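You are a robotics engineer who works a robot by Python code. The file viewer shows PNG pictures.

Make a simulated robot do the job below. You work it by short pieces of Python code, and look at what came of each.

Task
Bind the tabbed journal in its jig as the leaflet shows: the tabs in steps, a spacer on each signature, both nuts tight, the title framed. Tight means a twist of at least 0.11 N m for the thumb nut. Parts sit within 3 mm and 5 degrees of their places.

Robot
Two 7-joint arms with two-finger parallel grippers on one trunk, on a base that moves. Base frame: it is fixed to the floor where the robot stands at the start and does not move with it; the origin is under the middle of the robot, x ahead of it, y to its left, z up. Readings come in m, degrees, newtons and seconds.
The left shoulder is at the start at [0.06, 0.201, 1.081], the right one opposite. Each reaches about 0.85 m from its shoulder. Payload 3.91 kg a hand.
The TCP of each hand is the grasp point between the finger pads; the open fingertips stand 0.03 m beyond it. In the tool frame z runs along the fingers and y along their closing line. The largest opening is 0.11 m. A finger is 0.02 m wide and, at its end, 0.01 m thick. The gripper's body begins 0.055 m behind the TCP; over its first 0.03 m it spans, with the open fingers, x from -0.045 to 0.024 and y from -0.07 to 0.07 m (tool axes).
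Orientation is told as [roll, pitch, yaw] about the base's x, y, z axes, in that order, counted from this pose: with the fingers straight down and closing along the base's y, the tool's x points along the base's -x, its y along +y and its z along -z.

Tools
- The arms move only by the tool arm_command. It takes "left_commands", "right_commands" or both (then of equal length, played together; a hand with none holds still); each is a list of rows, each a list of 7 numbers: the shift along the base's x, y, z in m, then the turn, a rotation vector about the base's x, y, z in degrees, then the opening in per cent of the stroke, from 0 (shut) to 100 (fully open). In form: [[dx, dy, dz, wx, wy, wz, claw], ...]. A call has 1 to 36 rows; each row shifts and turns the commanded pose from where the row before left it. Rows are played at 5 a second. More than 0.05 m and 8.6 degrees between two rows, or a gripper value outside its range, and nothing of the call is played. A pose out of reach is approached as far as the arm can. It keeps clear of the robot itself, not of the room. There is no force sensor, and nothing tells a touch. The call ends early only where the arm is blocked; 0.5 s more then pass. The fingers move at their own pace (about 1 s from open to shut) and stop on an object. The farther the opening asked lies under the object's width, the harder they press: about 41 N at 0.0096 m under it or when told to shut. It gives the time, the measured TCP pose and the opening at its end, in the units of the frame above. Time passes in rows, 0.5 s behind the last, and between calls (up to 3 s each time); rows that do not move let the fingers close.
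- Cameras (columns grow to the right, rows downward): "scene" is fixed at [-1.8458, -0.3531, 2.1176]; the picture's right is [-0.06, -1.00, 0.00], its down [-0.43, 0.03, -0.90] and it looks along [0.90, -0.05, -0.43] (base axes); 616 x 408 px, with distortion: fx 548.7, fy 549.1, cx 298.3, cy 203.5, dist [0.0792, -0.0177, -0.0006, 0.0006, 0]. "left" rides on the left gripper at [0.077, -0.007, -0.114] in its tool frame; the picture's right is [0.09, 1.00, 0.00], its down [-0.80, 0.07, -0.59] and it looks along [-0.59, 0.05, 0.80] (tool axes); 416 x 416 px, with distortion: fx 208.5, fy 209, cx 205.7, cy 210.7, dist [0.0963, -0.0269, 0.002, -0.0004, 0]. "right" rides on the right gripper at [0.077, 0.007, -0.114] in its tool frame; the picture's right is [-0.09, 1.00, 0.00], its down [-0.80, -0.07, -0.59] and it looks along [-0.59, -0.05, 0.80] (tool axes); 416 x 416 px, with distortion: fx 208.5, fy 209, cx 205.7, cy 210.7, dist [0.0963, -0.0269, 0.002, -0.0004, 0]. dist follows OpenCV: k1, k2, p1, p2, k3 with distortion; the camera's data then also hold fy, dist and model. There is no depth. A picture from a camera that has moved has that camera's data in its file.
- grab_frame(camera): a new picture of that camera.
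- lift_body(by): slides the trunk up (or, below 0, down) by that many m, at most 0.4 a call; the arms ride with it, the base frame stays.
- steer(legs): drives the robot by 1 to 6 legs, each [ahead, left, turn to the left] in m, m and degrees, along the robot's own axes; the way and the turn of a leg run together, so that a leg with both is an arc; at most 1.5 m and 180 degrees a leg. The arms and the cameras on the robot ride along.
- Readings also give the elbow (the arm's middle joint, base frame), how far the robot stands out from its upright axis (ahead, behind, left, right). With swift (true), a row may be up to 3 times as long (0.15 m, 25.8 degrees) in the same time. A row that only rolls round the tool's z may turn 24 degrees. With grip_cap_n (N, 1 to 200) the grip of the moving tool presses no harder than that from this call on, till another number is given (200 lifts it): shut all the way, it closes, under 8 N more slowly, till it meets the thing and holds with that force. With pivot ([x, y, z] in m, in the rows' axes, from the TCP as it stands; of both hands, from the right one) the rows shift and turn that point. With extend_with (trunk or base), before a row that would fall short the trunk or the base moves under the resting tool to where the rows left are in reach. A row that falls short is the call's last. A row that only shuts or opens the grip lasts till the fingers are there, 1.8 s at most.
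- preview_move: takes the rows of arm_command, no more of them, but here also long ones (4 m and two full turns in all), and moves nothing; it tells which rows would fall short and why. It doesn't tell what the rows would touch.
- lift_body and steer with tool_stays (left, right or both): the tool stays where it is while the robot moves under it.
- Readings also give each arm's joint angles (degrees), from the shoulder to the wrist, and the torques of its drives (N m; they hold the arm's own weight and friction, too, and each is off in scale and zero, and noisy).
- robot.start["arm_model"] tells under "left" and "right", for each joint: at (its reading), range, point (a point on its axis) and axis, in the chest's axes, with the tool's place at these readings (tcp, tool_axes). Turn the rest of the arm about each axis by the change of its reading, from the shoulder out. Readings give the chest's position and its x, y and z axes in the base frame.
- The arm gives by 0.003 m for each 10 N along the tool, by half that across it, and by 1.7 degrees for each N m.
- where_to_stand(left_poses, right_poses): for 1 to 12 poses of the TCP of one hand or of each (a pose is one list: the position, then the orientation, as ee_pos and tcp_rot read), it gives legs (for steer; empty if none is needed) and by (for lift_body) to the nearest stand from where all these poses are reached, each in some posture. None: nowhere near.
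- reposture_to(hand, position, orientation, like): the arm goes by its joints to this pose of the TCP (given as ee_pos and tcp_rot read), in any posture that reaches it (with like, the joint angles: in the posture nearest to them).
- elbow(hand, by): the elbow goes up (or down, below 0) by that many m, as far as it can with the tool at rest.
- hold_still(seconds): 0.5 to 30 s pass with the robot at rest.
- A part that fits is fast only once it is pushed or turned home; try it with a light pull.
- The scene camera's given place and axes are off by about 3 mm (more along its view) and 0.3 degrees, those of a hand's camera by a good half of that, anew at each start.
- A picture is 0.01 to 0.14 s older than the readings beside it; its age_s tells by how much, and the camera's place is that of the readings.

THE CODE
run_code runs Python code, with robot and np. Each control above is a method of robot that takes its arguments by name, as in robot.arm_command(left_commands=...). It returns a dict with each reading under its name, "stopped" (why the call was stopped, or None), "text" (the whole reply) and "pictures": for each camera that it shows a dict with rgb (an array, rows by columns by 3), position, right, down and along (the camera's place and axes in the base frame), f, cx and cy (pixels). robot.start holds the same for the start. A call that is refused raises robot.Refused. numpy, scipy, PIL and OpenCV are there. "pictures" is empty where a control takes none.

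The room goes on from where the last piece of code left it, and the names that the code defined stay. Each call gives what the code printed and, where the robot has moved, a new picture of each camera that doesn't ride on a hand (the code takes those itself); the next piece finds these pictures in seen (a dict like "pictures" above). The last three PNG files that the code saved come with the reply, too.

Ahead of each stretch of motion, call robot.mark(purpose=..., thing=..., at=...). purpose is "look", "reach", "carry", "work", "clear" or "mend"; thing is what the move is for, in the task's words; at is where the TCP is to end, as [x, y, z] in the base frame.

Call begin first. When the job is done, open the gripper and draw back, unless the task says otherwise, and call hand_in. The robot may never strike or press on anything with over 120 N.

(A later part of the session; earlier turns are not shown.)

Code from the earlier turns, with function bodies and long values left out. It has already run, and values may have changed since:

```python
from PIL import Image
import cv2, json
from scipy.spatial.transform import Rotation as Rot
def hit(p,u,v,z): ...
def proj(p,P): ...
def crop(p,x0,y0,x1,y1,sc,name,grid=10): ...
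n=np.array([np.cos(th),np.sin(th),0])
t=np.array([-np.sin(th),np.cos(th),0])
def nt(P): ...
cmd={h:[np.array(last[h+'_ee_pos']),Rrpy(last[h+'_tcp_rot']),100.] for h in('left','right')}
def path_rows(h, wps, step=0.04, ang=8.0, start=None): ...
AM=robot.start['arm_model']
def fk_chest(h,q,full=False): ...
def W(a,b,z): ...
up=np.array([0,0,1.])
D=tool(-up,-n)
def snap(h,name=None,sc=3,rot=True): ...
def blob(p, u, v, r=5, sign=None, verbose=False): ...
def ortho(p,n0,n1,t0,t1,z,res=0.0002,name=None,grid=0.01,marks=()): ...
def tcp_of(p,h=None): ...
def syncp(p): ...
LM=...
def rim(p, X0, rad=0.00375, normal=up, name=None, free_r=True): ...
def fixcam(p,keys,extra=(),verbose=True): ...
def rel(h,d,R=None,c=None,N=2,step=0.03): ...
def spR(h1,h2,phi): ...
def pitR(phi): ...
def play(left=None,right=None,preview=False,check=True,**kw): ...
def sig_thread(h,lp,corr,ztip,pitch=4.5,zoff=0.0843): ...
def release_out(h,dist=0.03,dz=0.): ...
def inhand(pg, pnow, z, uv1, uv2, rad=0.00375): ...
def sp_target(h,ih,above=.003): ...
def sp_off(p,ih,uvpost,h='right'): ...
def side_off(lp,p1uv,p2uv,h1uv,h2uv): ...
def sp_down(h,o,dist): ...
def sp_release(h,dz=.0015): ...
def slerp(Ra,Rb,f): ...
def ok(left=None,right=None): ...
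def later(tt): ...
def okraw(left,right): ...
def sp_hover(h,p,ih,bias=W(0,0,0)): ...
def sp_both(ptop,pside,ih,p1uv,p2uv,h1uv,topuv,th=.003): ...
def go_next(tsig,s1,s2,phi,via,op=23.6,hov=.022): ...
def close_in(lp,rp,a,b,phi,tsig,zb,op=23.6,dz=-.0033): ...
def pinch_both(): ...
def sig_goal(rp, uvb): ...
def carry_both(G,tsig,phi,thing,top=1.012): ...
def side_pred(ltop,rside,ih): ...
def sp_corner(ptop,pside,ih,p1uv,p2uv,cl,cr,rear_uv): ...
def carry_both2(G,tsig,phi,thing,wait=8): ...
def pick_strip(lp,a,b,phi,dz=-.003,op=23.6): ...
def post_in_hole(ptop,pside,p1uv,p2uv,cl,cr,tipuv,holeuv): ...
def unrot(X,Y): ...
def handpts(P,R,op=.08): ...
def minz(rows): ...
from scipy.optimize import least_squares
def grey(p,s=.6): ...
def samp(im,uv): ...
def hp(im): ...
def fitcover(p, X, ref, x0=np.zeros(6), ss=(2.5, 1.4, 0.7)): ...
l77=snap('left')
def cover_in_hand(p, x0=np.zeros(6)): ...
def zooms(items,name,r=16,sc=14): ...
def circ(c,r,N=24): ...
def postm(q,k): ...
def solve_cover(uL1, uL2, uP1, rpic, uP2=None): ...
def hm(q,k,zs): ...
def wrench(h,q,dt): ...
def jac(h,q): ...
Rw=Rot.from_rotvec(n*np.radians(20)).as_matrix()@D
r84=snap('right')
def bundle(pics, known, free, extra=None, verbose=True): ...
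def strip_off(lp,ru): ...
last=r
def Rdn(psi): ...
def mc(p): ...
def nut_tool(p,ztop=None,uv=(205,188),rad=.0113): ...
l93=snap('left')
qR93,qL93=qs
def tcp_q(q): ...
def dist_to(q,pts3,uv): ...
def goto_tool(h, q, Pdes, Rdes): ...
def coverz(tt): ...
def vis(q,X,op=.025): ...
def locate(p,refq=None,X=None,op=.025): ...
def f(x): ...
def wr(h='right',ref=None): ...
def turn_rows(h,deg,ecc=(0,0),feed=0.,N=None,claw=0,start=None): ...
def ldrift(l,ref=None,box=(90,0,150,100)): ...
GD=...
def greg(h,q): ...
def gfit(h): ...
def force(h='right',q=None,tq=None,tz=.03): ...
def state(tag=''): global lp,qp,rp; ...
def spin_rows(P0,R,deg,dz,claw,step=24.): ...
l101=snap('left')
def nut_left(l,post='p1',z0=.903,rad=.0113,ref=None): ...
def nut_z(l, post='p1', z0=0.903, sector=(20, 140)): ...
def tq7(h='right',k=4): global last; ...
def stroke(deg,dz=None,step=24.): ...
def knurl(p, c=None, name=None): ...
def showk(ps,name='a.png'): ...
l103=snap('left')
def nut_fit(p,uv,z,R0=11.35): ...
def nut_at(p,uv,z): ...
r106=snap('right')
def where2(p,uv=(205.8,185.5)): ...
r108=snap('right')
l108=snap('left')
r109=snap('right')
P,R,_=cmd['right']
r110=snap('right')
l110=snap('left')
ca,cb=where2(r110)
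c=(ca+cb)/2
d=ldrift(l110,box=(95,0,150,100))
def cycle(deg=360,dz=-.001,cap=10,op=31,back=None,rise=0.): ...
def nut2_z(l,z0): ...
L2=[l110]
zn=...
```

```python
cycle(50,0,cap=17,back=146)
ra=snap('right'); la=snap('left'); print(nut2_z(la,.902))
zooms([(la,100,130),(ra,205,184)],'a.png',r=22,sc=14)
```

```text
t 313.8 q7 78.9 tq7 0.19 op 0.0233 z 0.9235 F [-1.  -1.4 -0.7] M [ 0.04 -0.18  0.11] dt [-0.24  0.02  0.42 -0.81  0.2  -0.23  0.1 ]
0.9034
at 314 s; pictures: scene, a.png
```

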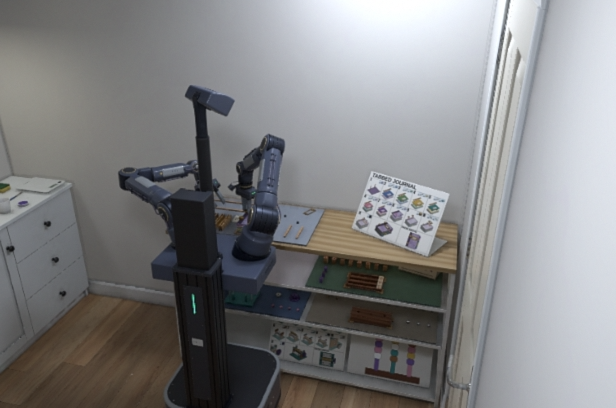

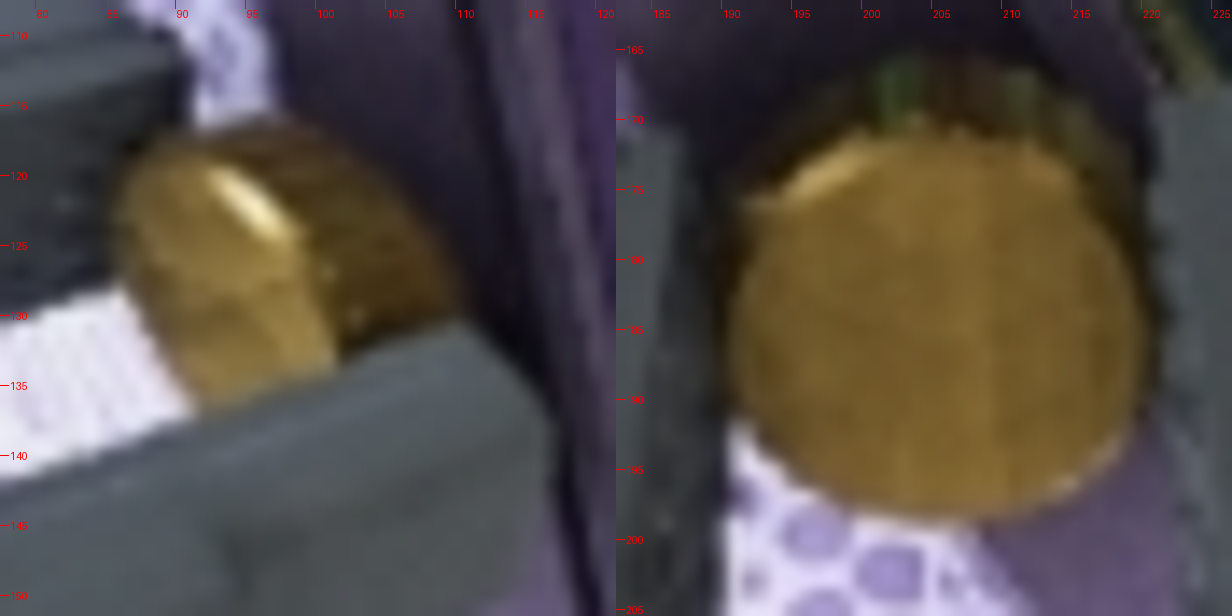

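```python
P,R,_=cmd['right']
play(right=[(P,R,0)]*2+spin_rows(P,R,22.5,0,0,7.5),grip_cap_n=20); force()
rb=snap('right'); lb=snap('left')
im=np.hstack([p['rgb'][110:145,82:122] for p in(la,lb)]).astype('f4'); im=(255*np.clip(im/200,0,1)**.55).astype('u1'); Image.fromarray(im).resize((80*18,35*18),Image.BICUBIC).save('b.png')
showk([ra,rb]); print(ldrift(la,box=(105,0,150,100)),ldrift(lb,box=(105,0,150,100)))
```

```text
t 315.2 stopped None
left [ 0.6791 -0.0874  0.9383] [-30.1, -4.7, -16.2] open 0.0438 err mm [-0.2  1.   1. ] deg [ -6.83 101.77  32.94] 
   q [60.3, 65.8, 81.1, 106.1, 115.6, -65.0, -139.9] tq [-3.52, -14.28, 6.91, -1.2, 0.36, 0.43, 0.1]
right [ 0.6366 -0.2373  0.9227] [0.3, 0.1, -69.6] open 0.023 err mm [-1.3  1.2 -0.5] deg [  3.94 -19.92 -17.86] 
   q [-27.8, 52.9, 3.0, 87.4, -25.1, 52.5, 98.0] tq [-4.64, -14.65, 2.42, -4.51, 0.27, -0.23, 0.28]
F [-0.4 -0.6  1.1] M [-0.1  -0.05  0.19] dt [ 0.39  0.32  0.09 -0.05  0.24 -0.2   0.19]
[ 0.9754 -0.5494] [ 0.8405 -0.4888]
at 315 s; pictures: scene, b.png, a.png
```

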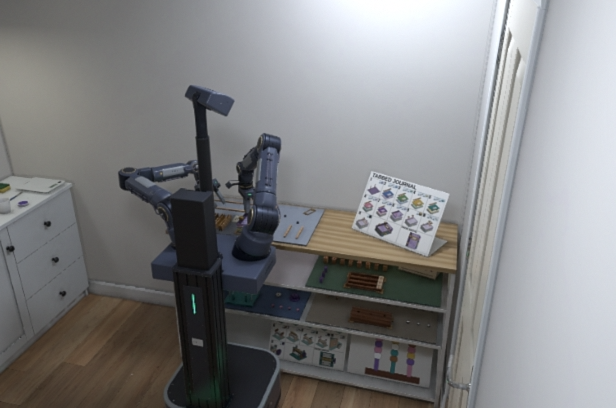

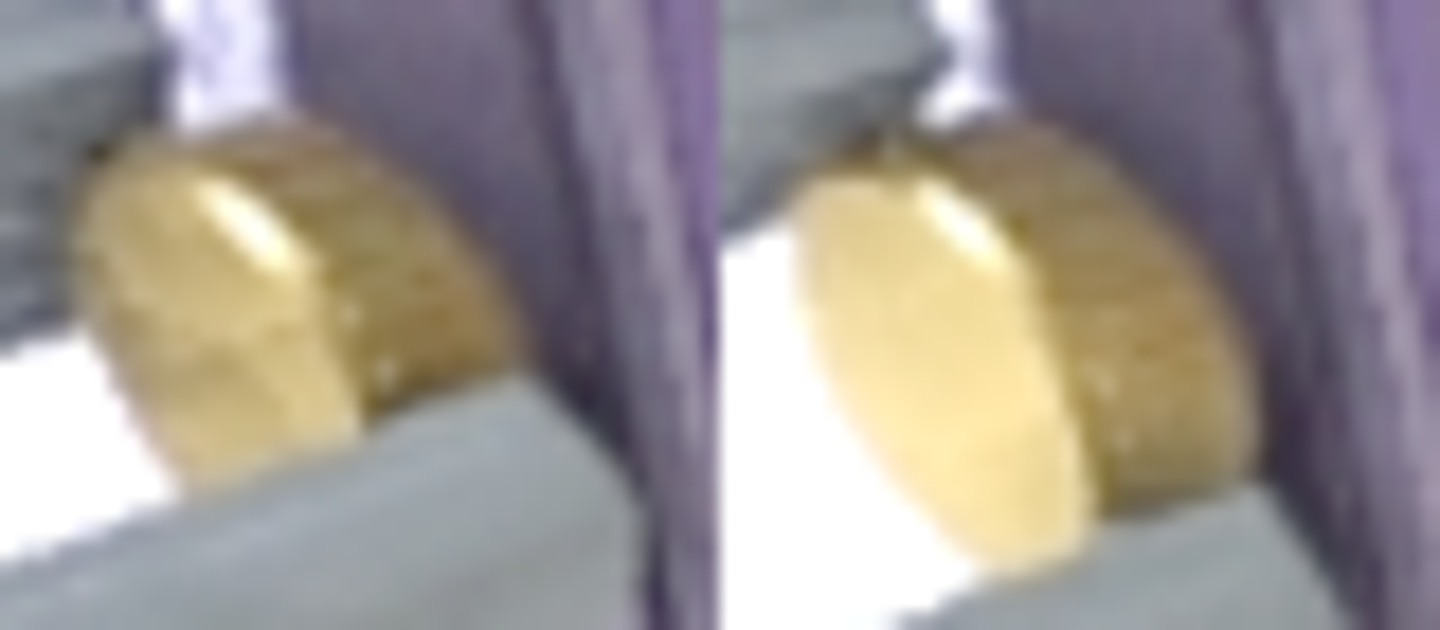

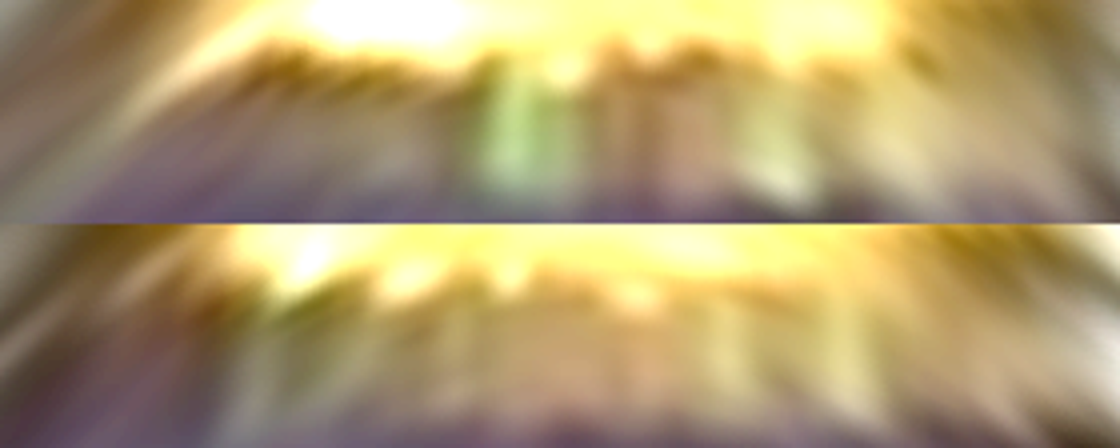

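```python
def shift_u(a_,b_,box):
    x0,y0,x1,y1=box; A=hp(grey(a_))[y0:y1,x0:x1];B=hp(grey(b_))[y0:y1,x0:x1]
    best=[]
    for s_ in np.arange(-2,2.01,.05):
        Bs=cv2.warpAffine(hp(grey(b_)),np.array([[1,0,-s_],[0,1,0]],'f4'),(416,416),flags=cv2.INTER_CUBIC)[y0:y1,x0:x1]; best.append((np.corrcoef(A.ravel(),Bs.ravel())[0,1],s_))
    return round(max(best)[1],2)
for nm,l in(('nut1 loose',l101),('nut1 tight',l103),('nut2 loose',l110),('both',lb)):
    print(nm,'rack',shift_u(l93,l,(190,20,240,100)),'back cover',shift_u(l93,l,(138,40,156,90)),'strip edge @1',shift_u(l93,l,(91,45,106,62)),'strip edge @2',shift_u(l93,l,(112,142,128,156)),'nut1 z',nut_z(l,z0=.903))
```

```text
nut1 loose rack 0.05 back cover 0.0 strip edge @1 0.15 strip edge @2 0.05 nut1 z 0.9041
nut1 tight rack 0.8 back cover 0.5 strip edge @1 -0.15 strip edge @2 0.55 nut1 z 0.9009
nut2 loose rack -0.25 back cover 0.15 strip edge @1 -0.3 strip edge @2 1.5 nut1 z 0.9007
both rack -0.1 back cover 0.35 strip edge @1 0.7 strip edge @2 1.4 nut1 z 0.9002
at 315 s; pictures: none, as the robot has not moved
```

```python
qk=fixcam(r106,'k1 k2'); ortho(qk,.65,.77,-.01,.11,.8305,res=.00015,name='a.png')
qk2=fixcam(r84,'',[('p1',(360.3,48.8)),('p2',(330.7,146.8))],verbose=False)
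qq=fixcam(l77,'k1 k2',[('p1',(27.4,86.6))]); ortho(qq,.65,.77,-.01,.11,.855,res=.00015,name='b.png')
print(nt(LM['k1']),nt(LM['k2']))
```

```text
fix [-1.1  1.5  0.5 -1.5 -1.3 -0. ] res [-0.2  0.1  0.  -0.1]
fix [ 1.  -0.2  1.   0.2 -0.8 -2.6] res [ 0.3  0.1  0.1 -2.5 -0.2  0.3]
[0.6752 0.0461 0.8313] [0.7351 0.0489 0.8313]
at 315 s; pictures: a.png, b.png
```

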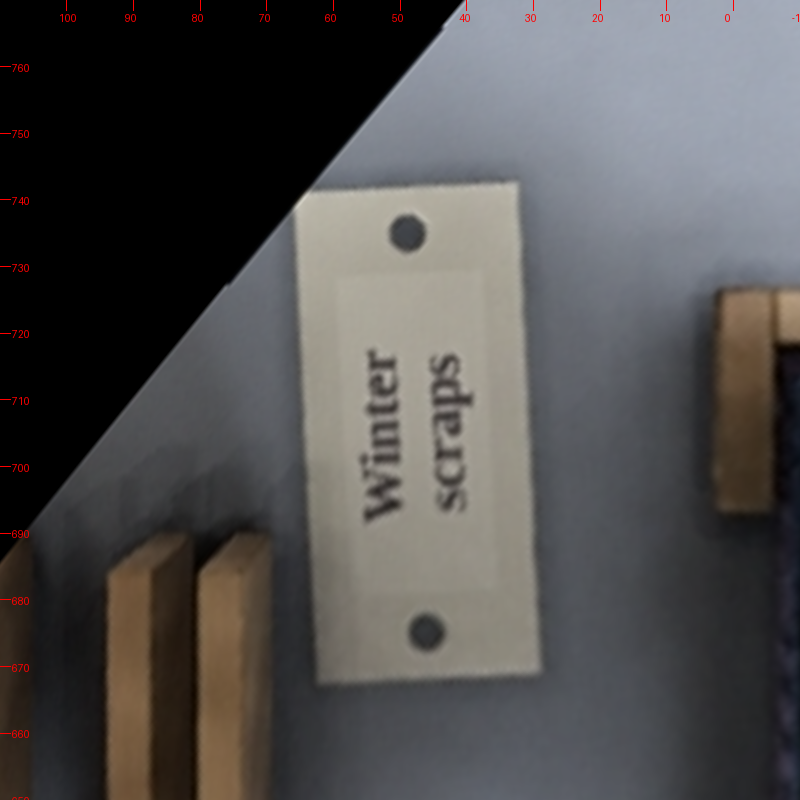

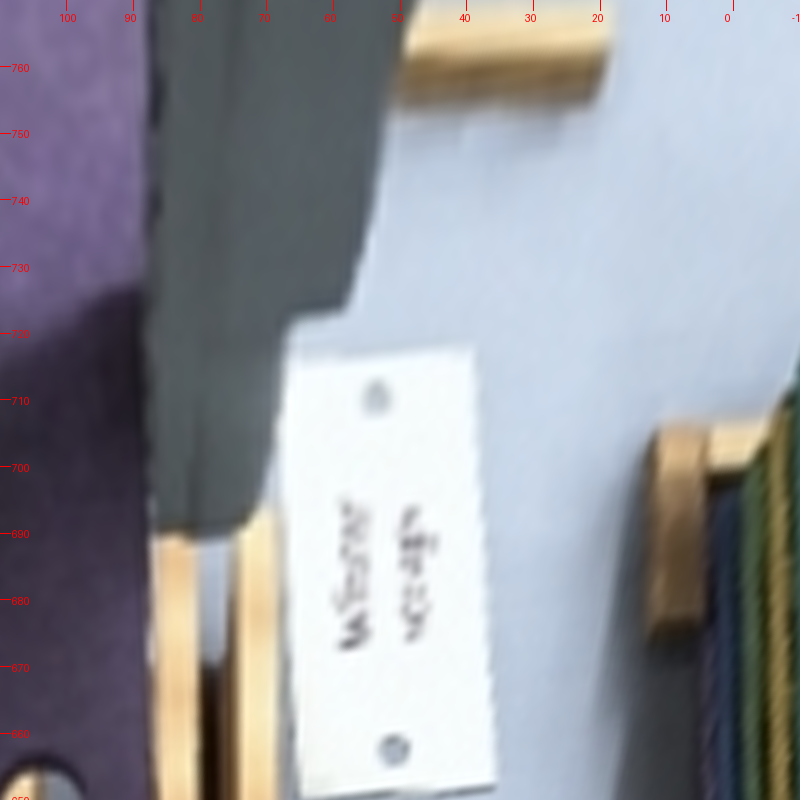

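```python
P,R,_=cmd['right']; syncp(lb)
hvR=W(.8794,-.2934,.8295+.03+.018); hvL=W(.7075,.0476,.8295+.031+.016)
robot.mark(purpose='reach',thing='title card and frame',at=(hvL-up*.016).round(3).tolist())
rr=[(P,R,33)]*3+path_rows('right',[(P+up*.022,None,33,2),(W(.76,-.13,.94),Rdn(-38),40),(W(.868,-.28,.90),Rdn(-25.5),40),(hvR,Rdn(-25.5),40,2)],step=.045)
lr=[tuple(cmd['left'])]*6+path_rows('left',[(W(.70,.06,.925),slerp(cmd['left'][1],Rdn(2.7),.8),40),(hvL+up*.012,Rdn(2.7),40,2),(hvL,Rdn(2.7),40,2)],step=.03)
print(len(rr),len(lr),minz(rr),minz(lr))
play(left=lr,right=rr)
r111=snap('right'); l111=snap('left'); crop(r111,120,80,300,245,6,'a.png',grid=10); crop(l111,120,80,300,245,6,'b.png',grid=10)
```

```text
15 14 0.848 0.846
t 319.8 stopped None
left [ 0.6836 -0.1839  0.8761] [0.1, -0.1, -16.1] open 0.0438 err mm [-1.8 -2.2 -0.4] deg [ 18.2   -8.74 -18.51] 
   q [23.4, 68.3, 57.5, 93.4, 102.1, -75.9, -115.9] tq [-5.09, -16.09, 6.85, -1.85, 0.02, -0.03, 0.1]
right [ 0.7382 -0.5593  0.8781] [-0.2, 0.2, -43.9] open 0.044 err mm [-0.7  0.6  0.6] deg [ 11.88 -15.84 -18.15] 
   q [6.0, 69.2, 7.6, 41.0, -28.8, 71.3, 31.4] tq [-7.61, -19.51, 2.09, -5.1, 0.06, 0.04, 0.11]
at 320 s; pictures: scene, a.png, b.png
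```

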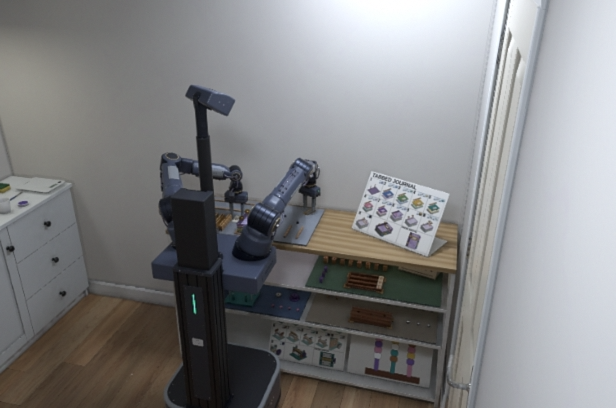

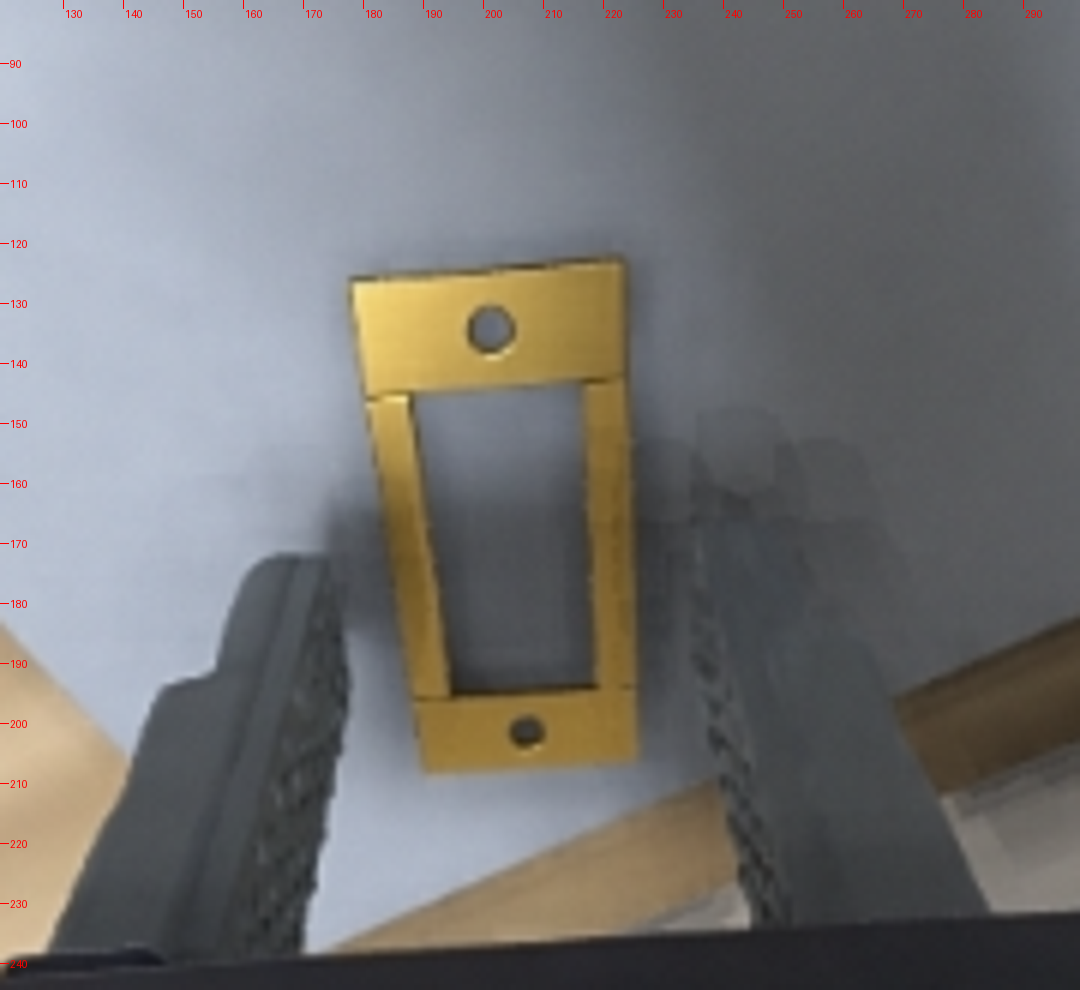

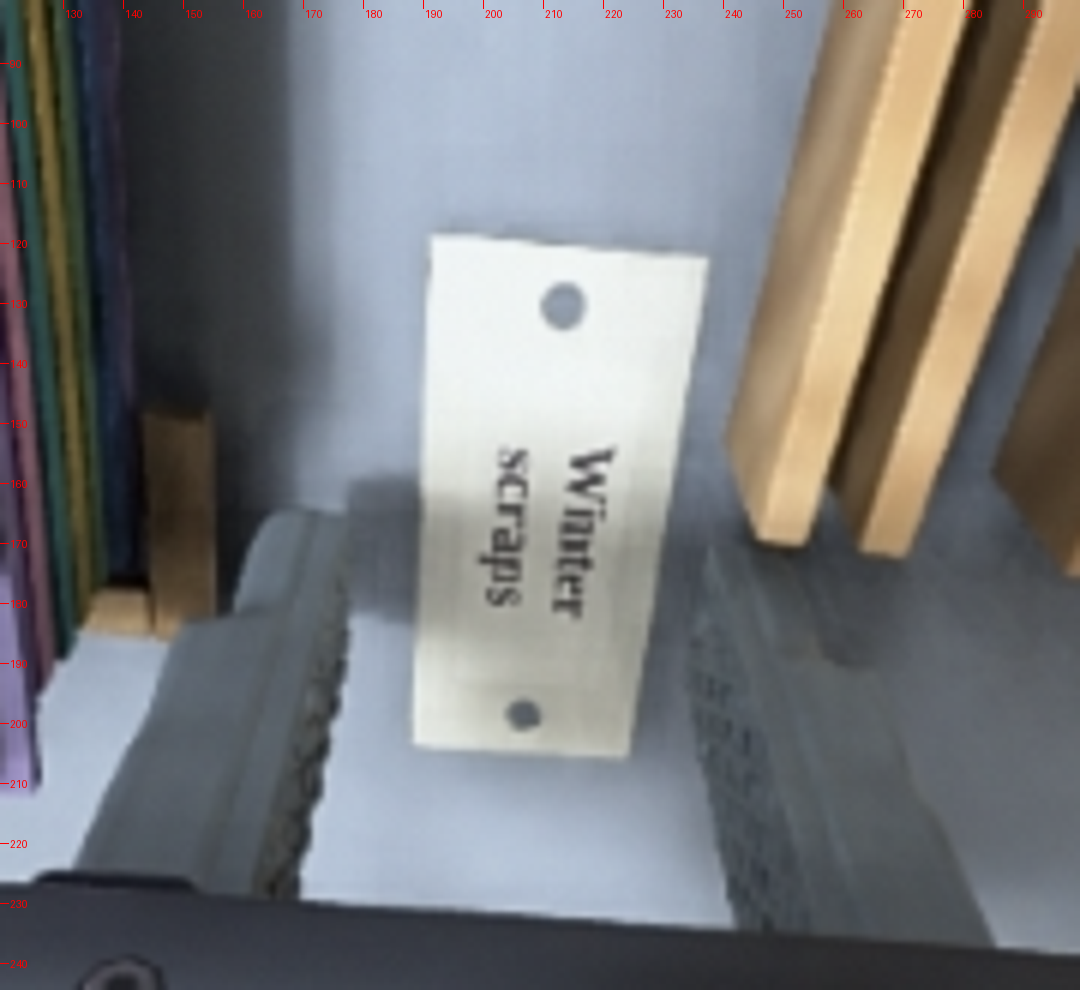

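```python
GD['left']=[([3.8,84.5,56.8,34.1,94.2,-70.2,-150.1],[-6.78,-21.63,4.08,-1.58,-0.15,0.33,0.08]),
([31.2,57.5,64.4,97.3,94.4,-70.4,-121.0],[-4.8,-15.55,6.8,-2.62,-0.29,0.18,0.06]),
([16.7,65.2,59.4,92.7,90.1,-72.2,-110.4],[-4.88,-16.53,6.57,-2.14,-0.3,0.16,0.02]),
([13.3,67.0,58.3,90.8,89.7,-72.6,-108.6],[-5.66,-16.26,6.87,-2.92,-0.24,0.03,0.02]),
([42.4,73.1,77.5,74.3,116.0,-73.6,-152.1],[-5.5,-17.93,6.95,-0.61,0.4,0.37,0.12]),
([60.4,65.8,81.1,106.2,115.6,-65.0,-139.9],[-3.56,-14.45,7.02,-1.03,0.35,0.43,0.08]),
([23.4,68.3,57.5,93.4,102.1,-75.9,-115.9],[-5.09,-16.09,6.85,-1.85,0.02,-0.03,0.1])]
GD['right']+=[([6.0,69.2,7.6,41.0,-28.8,71.3,31.4],[-7.61,-19.51,2.09,-5.1,0.06,0.04,0.11]),([31.5,56.8,44.2,81.3,-62.3,68.1,-139.7],[-5.85,-16.78,5.23,-2.5,-0.06,-0.07,0.12]),([1.4,65.5,53.0,87.4,-66.7,77.0,-163.7],[-5.82,-14.91,5.68,-2.77,0.0,-0.07,0.12])]
gfit('left');gfit('right')
def plate(p,uv1,uv2,z0=.831,r1=6,r2=5):
    u1=blob(p,*uv1,r1);u2=blob(p,*uv2,r2); a_=hit(p,*u1,z0);b_=hit(p,*u2,z0); z=p['position'][2]-(p['position'][2]-z0)*.06/np.linalg.norm(a_-b_)
    a_=hit(p,*u1,z);b_=hit(p,*u2,z); P,R=tcp_of(p); print(np.round(u1,1),np.round(u2,1),nt(a_),nt(b_),'tool mm',(R.T@(a_-P)*1000).round(1),(R.T@(b_-P)*1000).round(1)); return a_,b_
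ka,kb=plate(l111,(213.3,130.2),(206.5,198.4)); fa,fb=plate(r111,(201.3,134.3),(207.2,201.2))
syncp(l111);syncp(r111)
def over(a_,b_,y0,x0,z):
    R,d=spR(a_.copy(),b_.copy(),0); P=(a_+b_)/2+d*x0-R[:,1]*y0; P[2]=z; return P,R
PL_,RL_=over(ka,kb,.00045,.0025,.8605); PR_,RR_=over(fa,fb,.0004,0,.8585)
print(nt(PL_-cmd['left'][0]),nt(PR_-cmd['right'][0]),np.degrees(Rot.from_matrix(RL_@cmd['left'][1].T).as_rotvec()),np.degrees(Rot.from_matrix(RR_@cmd['right'][1].T).as_rotvec()))
play(left=path_rows('left',[(PL_+up*.005,RL_,37,2),(PL_,RL_,37,3)]),right=path_rows('right',[(PR_+up*.005,RR_,37,2),(PR_,RR_,37,3)]))
force('left');force('right')
r112=snap('right'); l112=snap('left')
ka,kb=plate(l112,*proj(l112,[ka,kb])); fa,fb=plate(r112,*proj(r112,[fa,fb]))
zooms([(l112,207,178),(r112,205,178)],'a.png',r=50,sc=7)
```

```text
[  2.74  81.15 -78.91  52.42   0.08   0.74  -0.45   0.21  -0.27  -0.01   0.     0.06] rms 0.95
[ 2.68 -7.47  9.52 -5.06  0.03 -0.16 -0.16  0.19  0.05  0.02 -0.02  0.1 ] rms 0.85
[213.4 130.6] [206.9 198.6] [0.6736 0.0453 0.8306] [0.7335 0.0487 0.8306] tool mm [32.8  2.6 46.6] [-27.2   3.2  46.7]
[201.4 134.7] [207.4 201.6] [ 0.8529 -0.2812  0.8321] [ 0.907  -0.3072  0.8321] tool mm [29.8 -0.5 46. ] [-30.2  -1.   45.9]
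[-0.0003  0.0025 -0.0168] [-0.0004 -0.0011 -0.0196] [-0.0383  0.1388  0.5761] [-0.0174 -0.0886 -0.4385]
t 321.1 stopped None
left [ 0.6845 -0.1804  0.8591] [0.0, 0.1, -15.5] open 0.0403 err mm [ 0.8  1.8 -1.4] deg [ 18.2   -8.36 -18.44] 
   q [23.9, 69.7, 56.0, 93.4, 100.7, -74.4, -115.4] tq [-5.34, -15.9, 6.47, -1.74, -0.08, 0.0, 0.09]
right [ 0.7368 -0.5603  0.8597] [0.2, -0.2, -44.5] open 0.0408 err mm [-2.1  0.7  1.2] deg [ 11.88 -16.48 -18.52] 
   q [6.6, 70.5, 7.3, 41.6, -28.8, 68.8, 32.0] tq [-6.76, -18.06, 1.55, -5.18, -0.08, -0.01, 0.06]
F [-0.6  0.2  0.6] M [-0.1  -0.05 -0.03] dt [-0.16  0.21 -0.19 -0.24 -0.1  -0.    0.03]
F [-1.   0.5  1.8] M [-0.   -0.17 -0.03] dt [ 0.42  1.52 -0.53 -0.13 -0.11 -0.01 -0.04]
[210.  137.6] [202.9 209. ] [0.6754 0.0454 0.8299] [0.7353 0.0486 0.8299] tool mm [32.6 -0.2 30.2] [-27.4  -0.3  30.3]
[201.8 143.1] [208.8 213.4] [ 0.8515 -0.2802  0.8303] [ 0.9056 -0.3061  0.8303] tool mm [29.7  0.1 27.8] [-30.3   0.2  28. ]
at 321 s; pictures: scene, a.png
```

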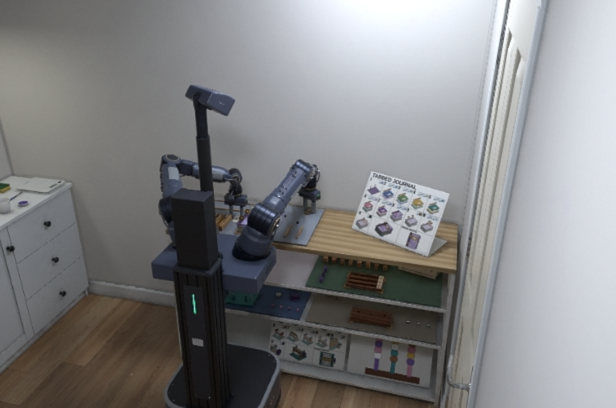

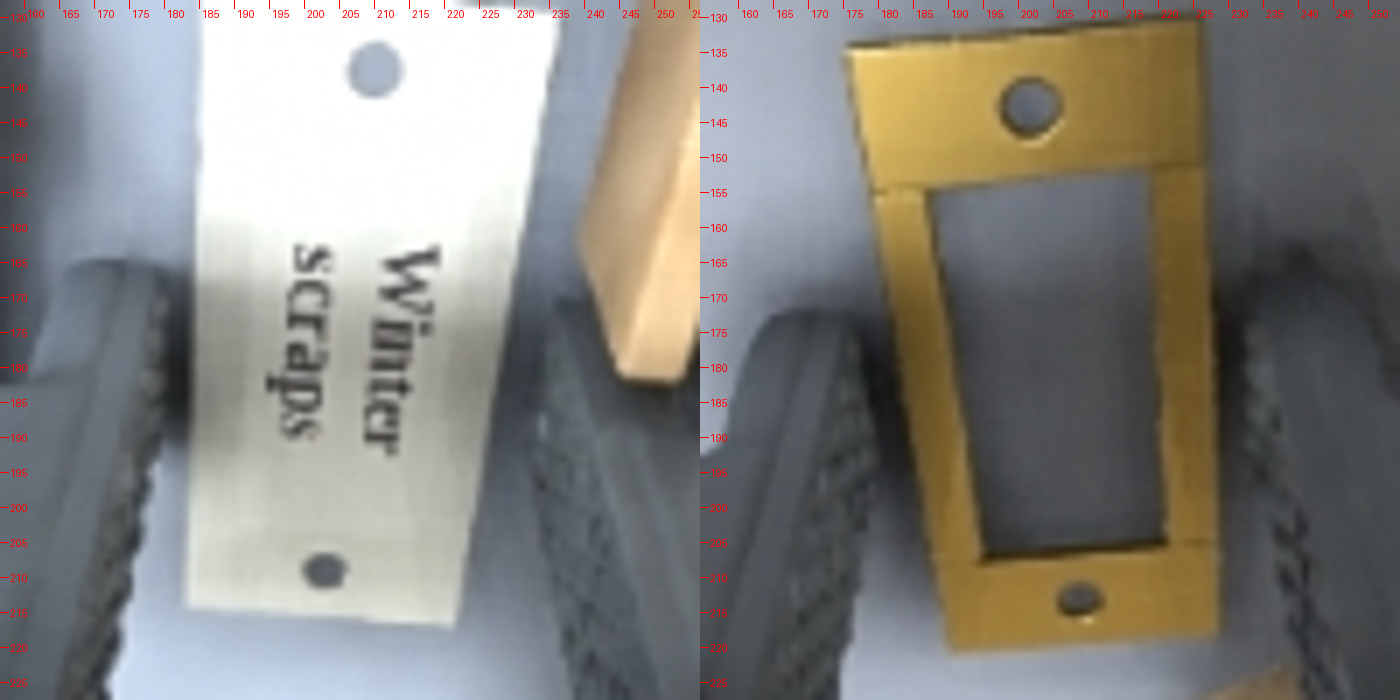

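```python
PL2=cmd['left'][0]-up*.0015-RL_[:,1]*.0005; PR2=cmd['right'][0]-up*.0006
play(left=[(PL2,RL_,37),(PL2,RL_,37),(PL2,RL_,0)],right=[(PR2,RR_,37),(PR2,RR_,37),(PR2,RR_,0)],grip_cap_n=10)
force('left');force('right')
r113=snap('right'); l113=snap('left')
ka,kb=plate(l113,(210,137.6),(202.9,209)); fa,fb=plate(r113,(201.8,143.1),(208.8,213.4))
zooms([(l113,207,178),(r113,205,178)],'a.png',r=50,sc=7)
```

```text
t 322.6 stopped None
left [ 0.6844 -0.1809  0.8589] [-0.1, 0.0, -15.5] open 0.0333 err mm [ 0.8  1.7 -0.1] deg [ 18.09  -8.45 -18.42] 
   q [23.9, 69.7, 56.0, 93.3, 100.6, -74.3, -115.4] tq [-5.13, -14.4, 5.25, -1.01, 0.01, 0.07, 0.1]
right [ 0.7371 -0.5603  0.8596] [0.1, -0.1, -44.5] open 0.0333 err mm [-1.8  0.7  1.7] deg [ 11.85 -16.34 -18.54] 
   q [6.6, 70.7, 7.3, 41.2, -28.7, 69.1, 31.8] tq [-5.9, -17.34, 1.07, -3.7, -0.12, 0.28, 0.14]
F [0.3 1.  5. ] M [-0.17  0.09 -0.03] dt [ 0.06  1.72 -1.41  0.49 -0.01  0.06  0.04]
F [1.3 0.7 4.1] M [0.05 0.03 0.04] dt [ 1.29  2.26 -1.    1.36 -0.15  0.28  0.04]
[210.7 137.4] [203.6 209. ] [0.6752 0.0453 0.8299] [0.7351 0.0486 0.8299] tool mm [32.8  0.3 30. ] [-27.2   0.3  30.2]
[201.5 142.4] [208.6 213.2] [ 0.851  -0.2799  0.8309] [ 0.9051 -0.3059  0.8309] tool mm [30.4 -0.  27.1] [-29.6  -0.   27.3]
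at 323 s; pictures: scene, a.png
```

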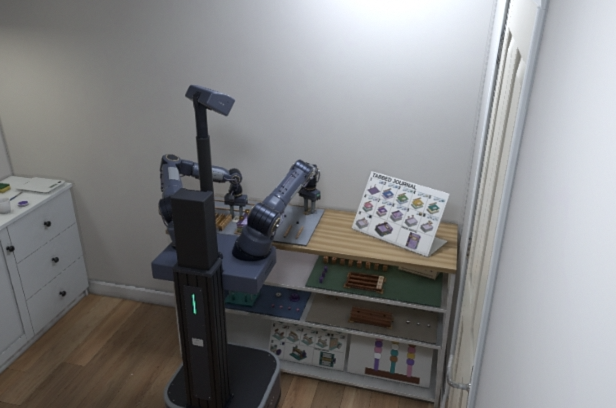

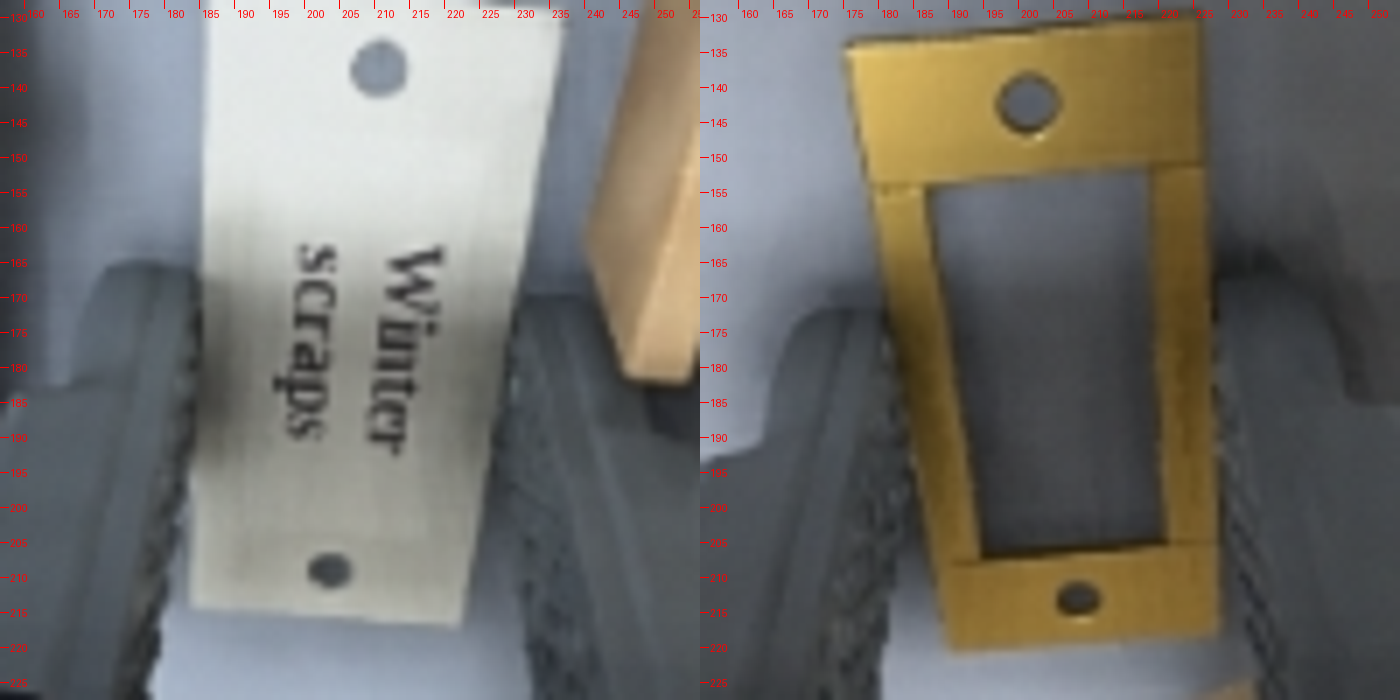

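```python
def ih(p,a_,b_): P,R=tcp_of(p); return [R.T@(a_-P),R.T@(b_-P)]
ihK=ih(l113,ka,kb); ihF=ih(r113,fa,fb)
robot.mark(purpose='carry',thing='title card',at=W(.67,-.074,.914).round(3).tolist())
play(left=rel('left',up*.014,N=3),right=rel('right',up*.014,N=3),quiet=True)
r114=snap('right'); l114=snap('left')
uk=np.array([blob(l114,210.7,137.4,6),blob(l114,203.6,209,5)]); uf=np.array([blob(r114,201.5,142.4,6),blob(r114,208.6,213.2,5)]); print(uk,uf,last['left_opening'],last['right_opening'])
good=np.abs(uk-[[210.7,137.4],[203.6,209]]).max()<2 and np.abs(uf-[[201.5,142.4],[208.6,213.2]]).max()<2
if good:
    syncp(l114); syncp(r114)
    lr=path_rows('left',[(W(.712,.045,.905),Rdn(-3),0),(W(.712,.025,.945),Rdn(-30),0),(W(.705,-.055,.948),Rdn(-80),0),(W(.700,-.0745,.931),Rdn(-90),0,3)],step=.03)
    rr=path_rows('right',[(W(.86,-.285,.90),Rdn(-22),0),(W(.73,-.215,.94),Rw,0)],step=.02)
    print(len(lr),len(rr)); play(left=lr,right=rr)
    r115=snap('right'); l115=snap('left')
    crop(l115,60,60,340,245,4,'a.png',grid=20); crop(r115,220,0,416,200,6,'b.png',grid=10)
else: zooms([(l114,207,178),(r114,205,178)],'a.png',r=50,sc=7)
```

```text
[[210.8354 137.3808]
 [203.7074 208.9908]] [[201.4973 142.4324]
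 [208.6482 213.4212]] 0.0333 0.0333
16 10
left hand would fall short: row 11, 12, 13, 14, 15, 16 (row 11: joint 7 at its end (1 is at the shoulder); short by 0.009 m and 5.0 degrees; another posture of the arm reaches the last pose; with extend_with the robot looks for a place from which the rows are in reach)
Traceback (most recent call last):
  File "code182", line 12, in <module>
    print(len(lr),len(rr)); play(left=lr,right=rr)
                            ~~~~^^^^^^^^^^^^^^^^^^
  File "code47", line 7, in play
    if 'every row is in reach' not in r['text']: print(r['text']); raise RuntimeError('preview short')
                                                                   ^^^^^^^^^^^^^^^^^^^^^^^^^^^^^^^^^^^
RuntimeError: preview short
at 324 s; pictures: scene
```

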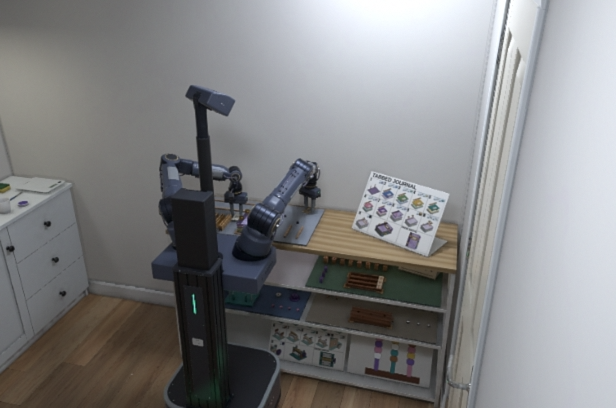

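```python
chest=(np.array(last['chest position']),np.array(last['chest axes']).T); q0=np.array(last['left_joint angles']); print(q0,AM['left']['range'])
Pt=W(.67,-.0745,.92); cp_,cR=chest
for q3_ in(20,40,56,70,85,100,115):
    def f(x):
        q=np.insert(x,2,q3_); p,r=fk_chest('left',q); return np.r_[(p-cR.T@(Pt-cp_))*100,Rot.from_matrix(r@(cR.T@Rdn(-90)).T).as_rotvec()*20]
    s=least_squares(f,np.delete(q0+[0,0,0,0,0,0,-75],2)); q=np.insert(s.x,2,q3_); print(q.round(0),round(s.cost,4),nt(cp_+cR@fk_chest('left',q,True)[2][3]))
def arc_rows(pts,psis,N,claw=0):
    from scipy.interpolate import PchipInterpolator as PI
    s_=np.linspace(0,1,len(pts)); fp=PI(s_,np.array(pts)); fa_=PI(s_,psis); return [(fp(x),Rdn(float(fa_(x))),claw) for x in np.linspace(0,1,N+1)[1:]]
lr=arc_rows([cmd['left'][0],W(.713,.046,.905),W(.715,.035,.94),W(.712,.0,.95),W(.706,-.05,.948),W(.700,-.0745,.938),W(.700,-.0745,.931)],[3.2,20,80,150,215,258,270],24)
print(ok(left=lr))
```

```text
[  24.1   68.9   57.9   93.5  101.4  -76.  -115.6] [[-129.0, 129.0], [-84.0, 118.0], [-147.0, 147.0], [2.0, 152.0], [-164.0, 164.0], [-115.0, 115.0], [-172.0, 172.0]]
[ -16.   54.   20.   90.  139.  -57. -211.] 0.0 [0.534  0.1483 1.2958]
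[  -4.   60.   40.   90.  122.  -67. -202.] 0.0 [0.5636 0.1917 1.2481]
[   5.   68.   56.   90.  109.  -78. -196.] 0.0 [0.5847 0.2183 1.1909]
[  10.   78.   70.   90.   97.  -90. -193.] 0.0 [0.5977 0.229  1.1257]
[  13.   92.   85.   90.   84. -105. -193.] 0.0 [0.6006 0.2195 1.0469]
[  13.  105.  100.   90.   68. -119. -197.] 0.0 [0.5897 0.1866 0.9743]
[   9.  117.  115.   90.   51. -131. -205.] 0.0 [0.5687 0.1398 0.9222]
every row is in reach
at 324 s; pictures: scene
```

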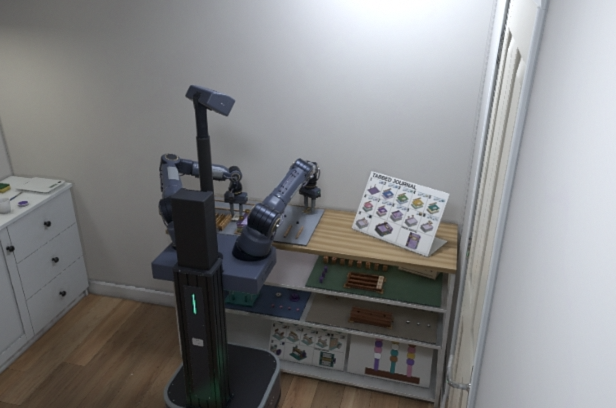

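```python
lr=arc_rows([cmd['left'][0],W(.713,.046,.905),W(.715,.035,.94),W(.712,.0,.95),W(.706,-.05,.948),W(.700,-.0745,.938),W(.700,-.0745,.931)],[3.2,20,80,150,215,260,270],19)
lr.append(lr[-1])
print(max(np.degrees(Rot.from_matrix(a_[1]@b_[1].T).magnitude()) for a_,b_ in zip(lr,lr[1:])),[ (round(nt(p_)[2],3),round(np.degrees(Rot.from_matrix(R_@D.T).magnitude()))) for p_,R_,_ in lr[:6]])
rr=path_rows('right',[(W(.86,-.285,.90),Rdn(-22),0),(W(.73,-.215,.94),Rw,0)],step=.015)
play(left=lr,right=rr,swift=True)
r115=snap('right'); l115=snap('left')
crop(l115,60,60,340,245,4,'a.png',grid=20); crop(r115,220,0,416,200,6,'b.png',grid=10)
```

```text
22.578208430373458 [(np.float64(0.883), 5), (np.float64(0.893), 11), (np.float64(0.903), 19), (np.float64(0.915), 31), (np.float64(0.928), 51), (np.float64(0.938), 73)]
t 328.3 stopped None
left [ 0.6381 -0.2946  0.9289] [-0.3, 0.3, -108.9] open 0.0333 err mm [-1.1  0.4 -2.1] deg [ -9.15 -17.43 -18.66] 
   q [-12.6, 56.5, 25.0, 83.4, 135.8, -62.7, 146.7] tq [-4.89, -16.96, 4.45, -4.09, 0.02, -0.06, 0.02]
right [ 0.6225 -0.4368  0.9407] [20.2, -0.1, -18.7] open 0.0333 err mm [-0.   0.9  0.7] deg [ 19.96  -3.44 -18.41] 
   q [18.1, 42.5, 24.7, 89.6, -20.8, 52.4, 13.6] tq [-5.37, -14.69, 4.23, -4.02, 0.36, -0.06, 0.08]
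at 328 s; pictures: scene, a.png, b.png
```

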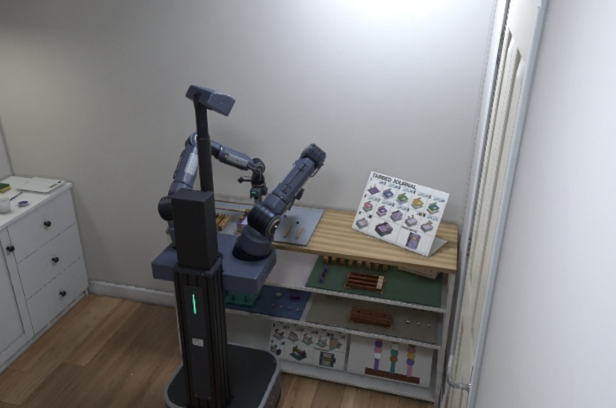

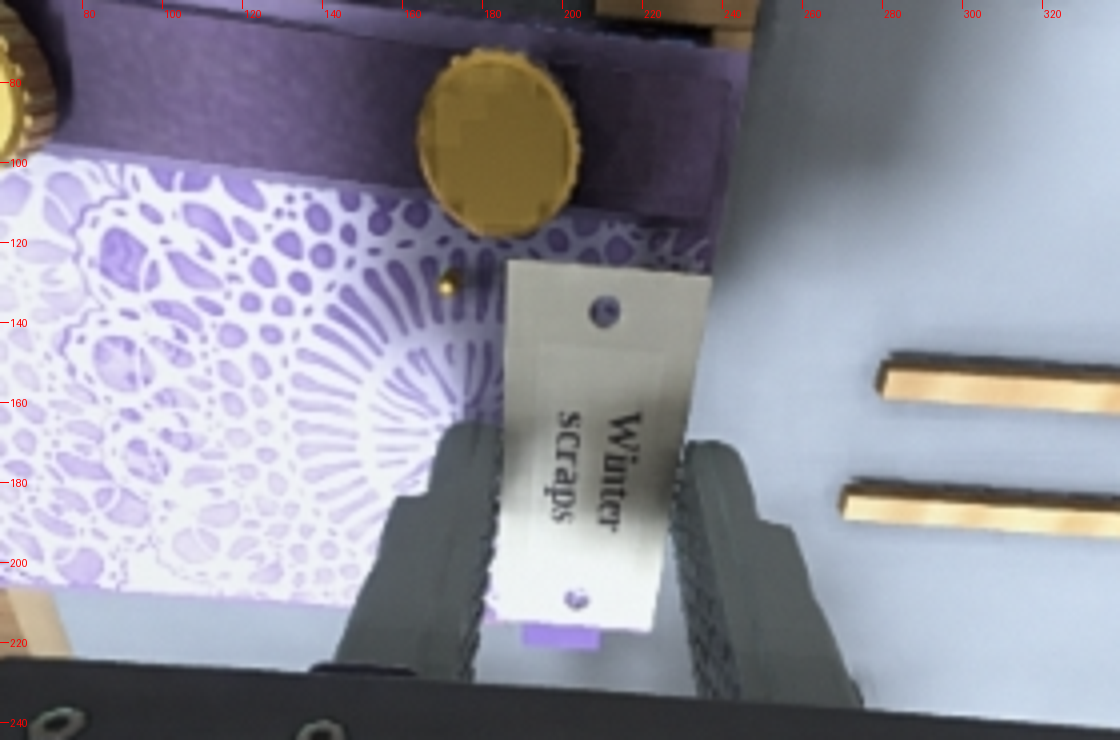

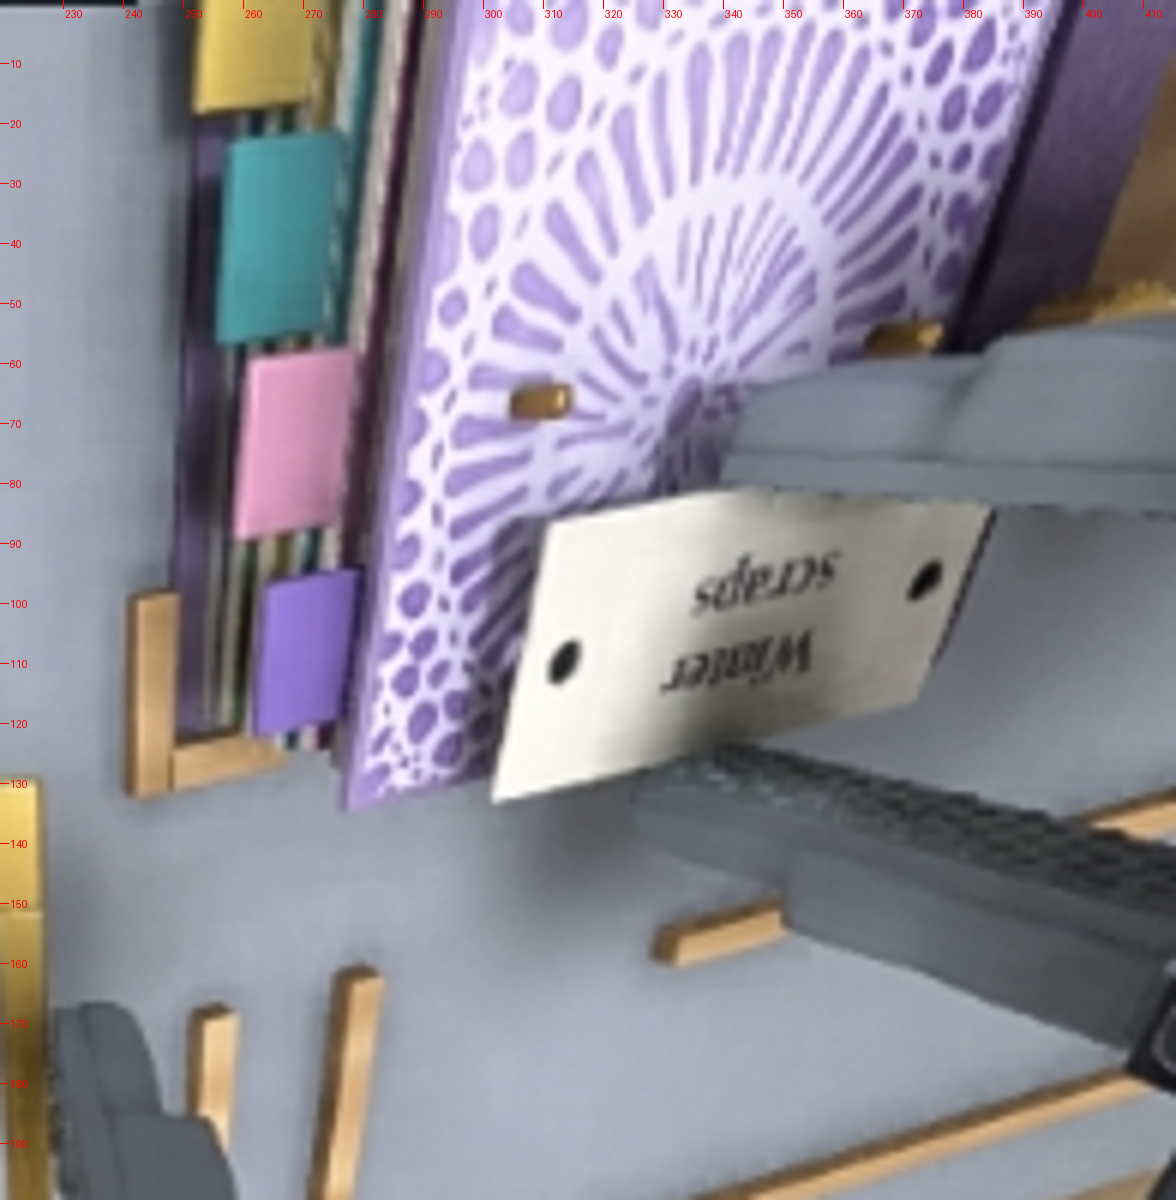

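```python
zooms([(r115,310,66),(r115,371,56),(r115,313,110),(r115,373,96),(l115,171,130),(l115,210,137),(l115,203,209),(l115,184,95)],'a.png',r=10,sc=18)
q=mc(l115); c,r_=rim(q,hit(q,184,95.5,.9008),.0113); print(nt(c),r_,proj(q,c))
```

```text
[ 0.6814 -0.0195  0.9008] 11.666165681620088 [[184.8708  96.3491]]
at 328 s; pictures: a.png
```

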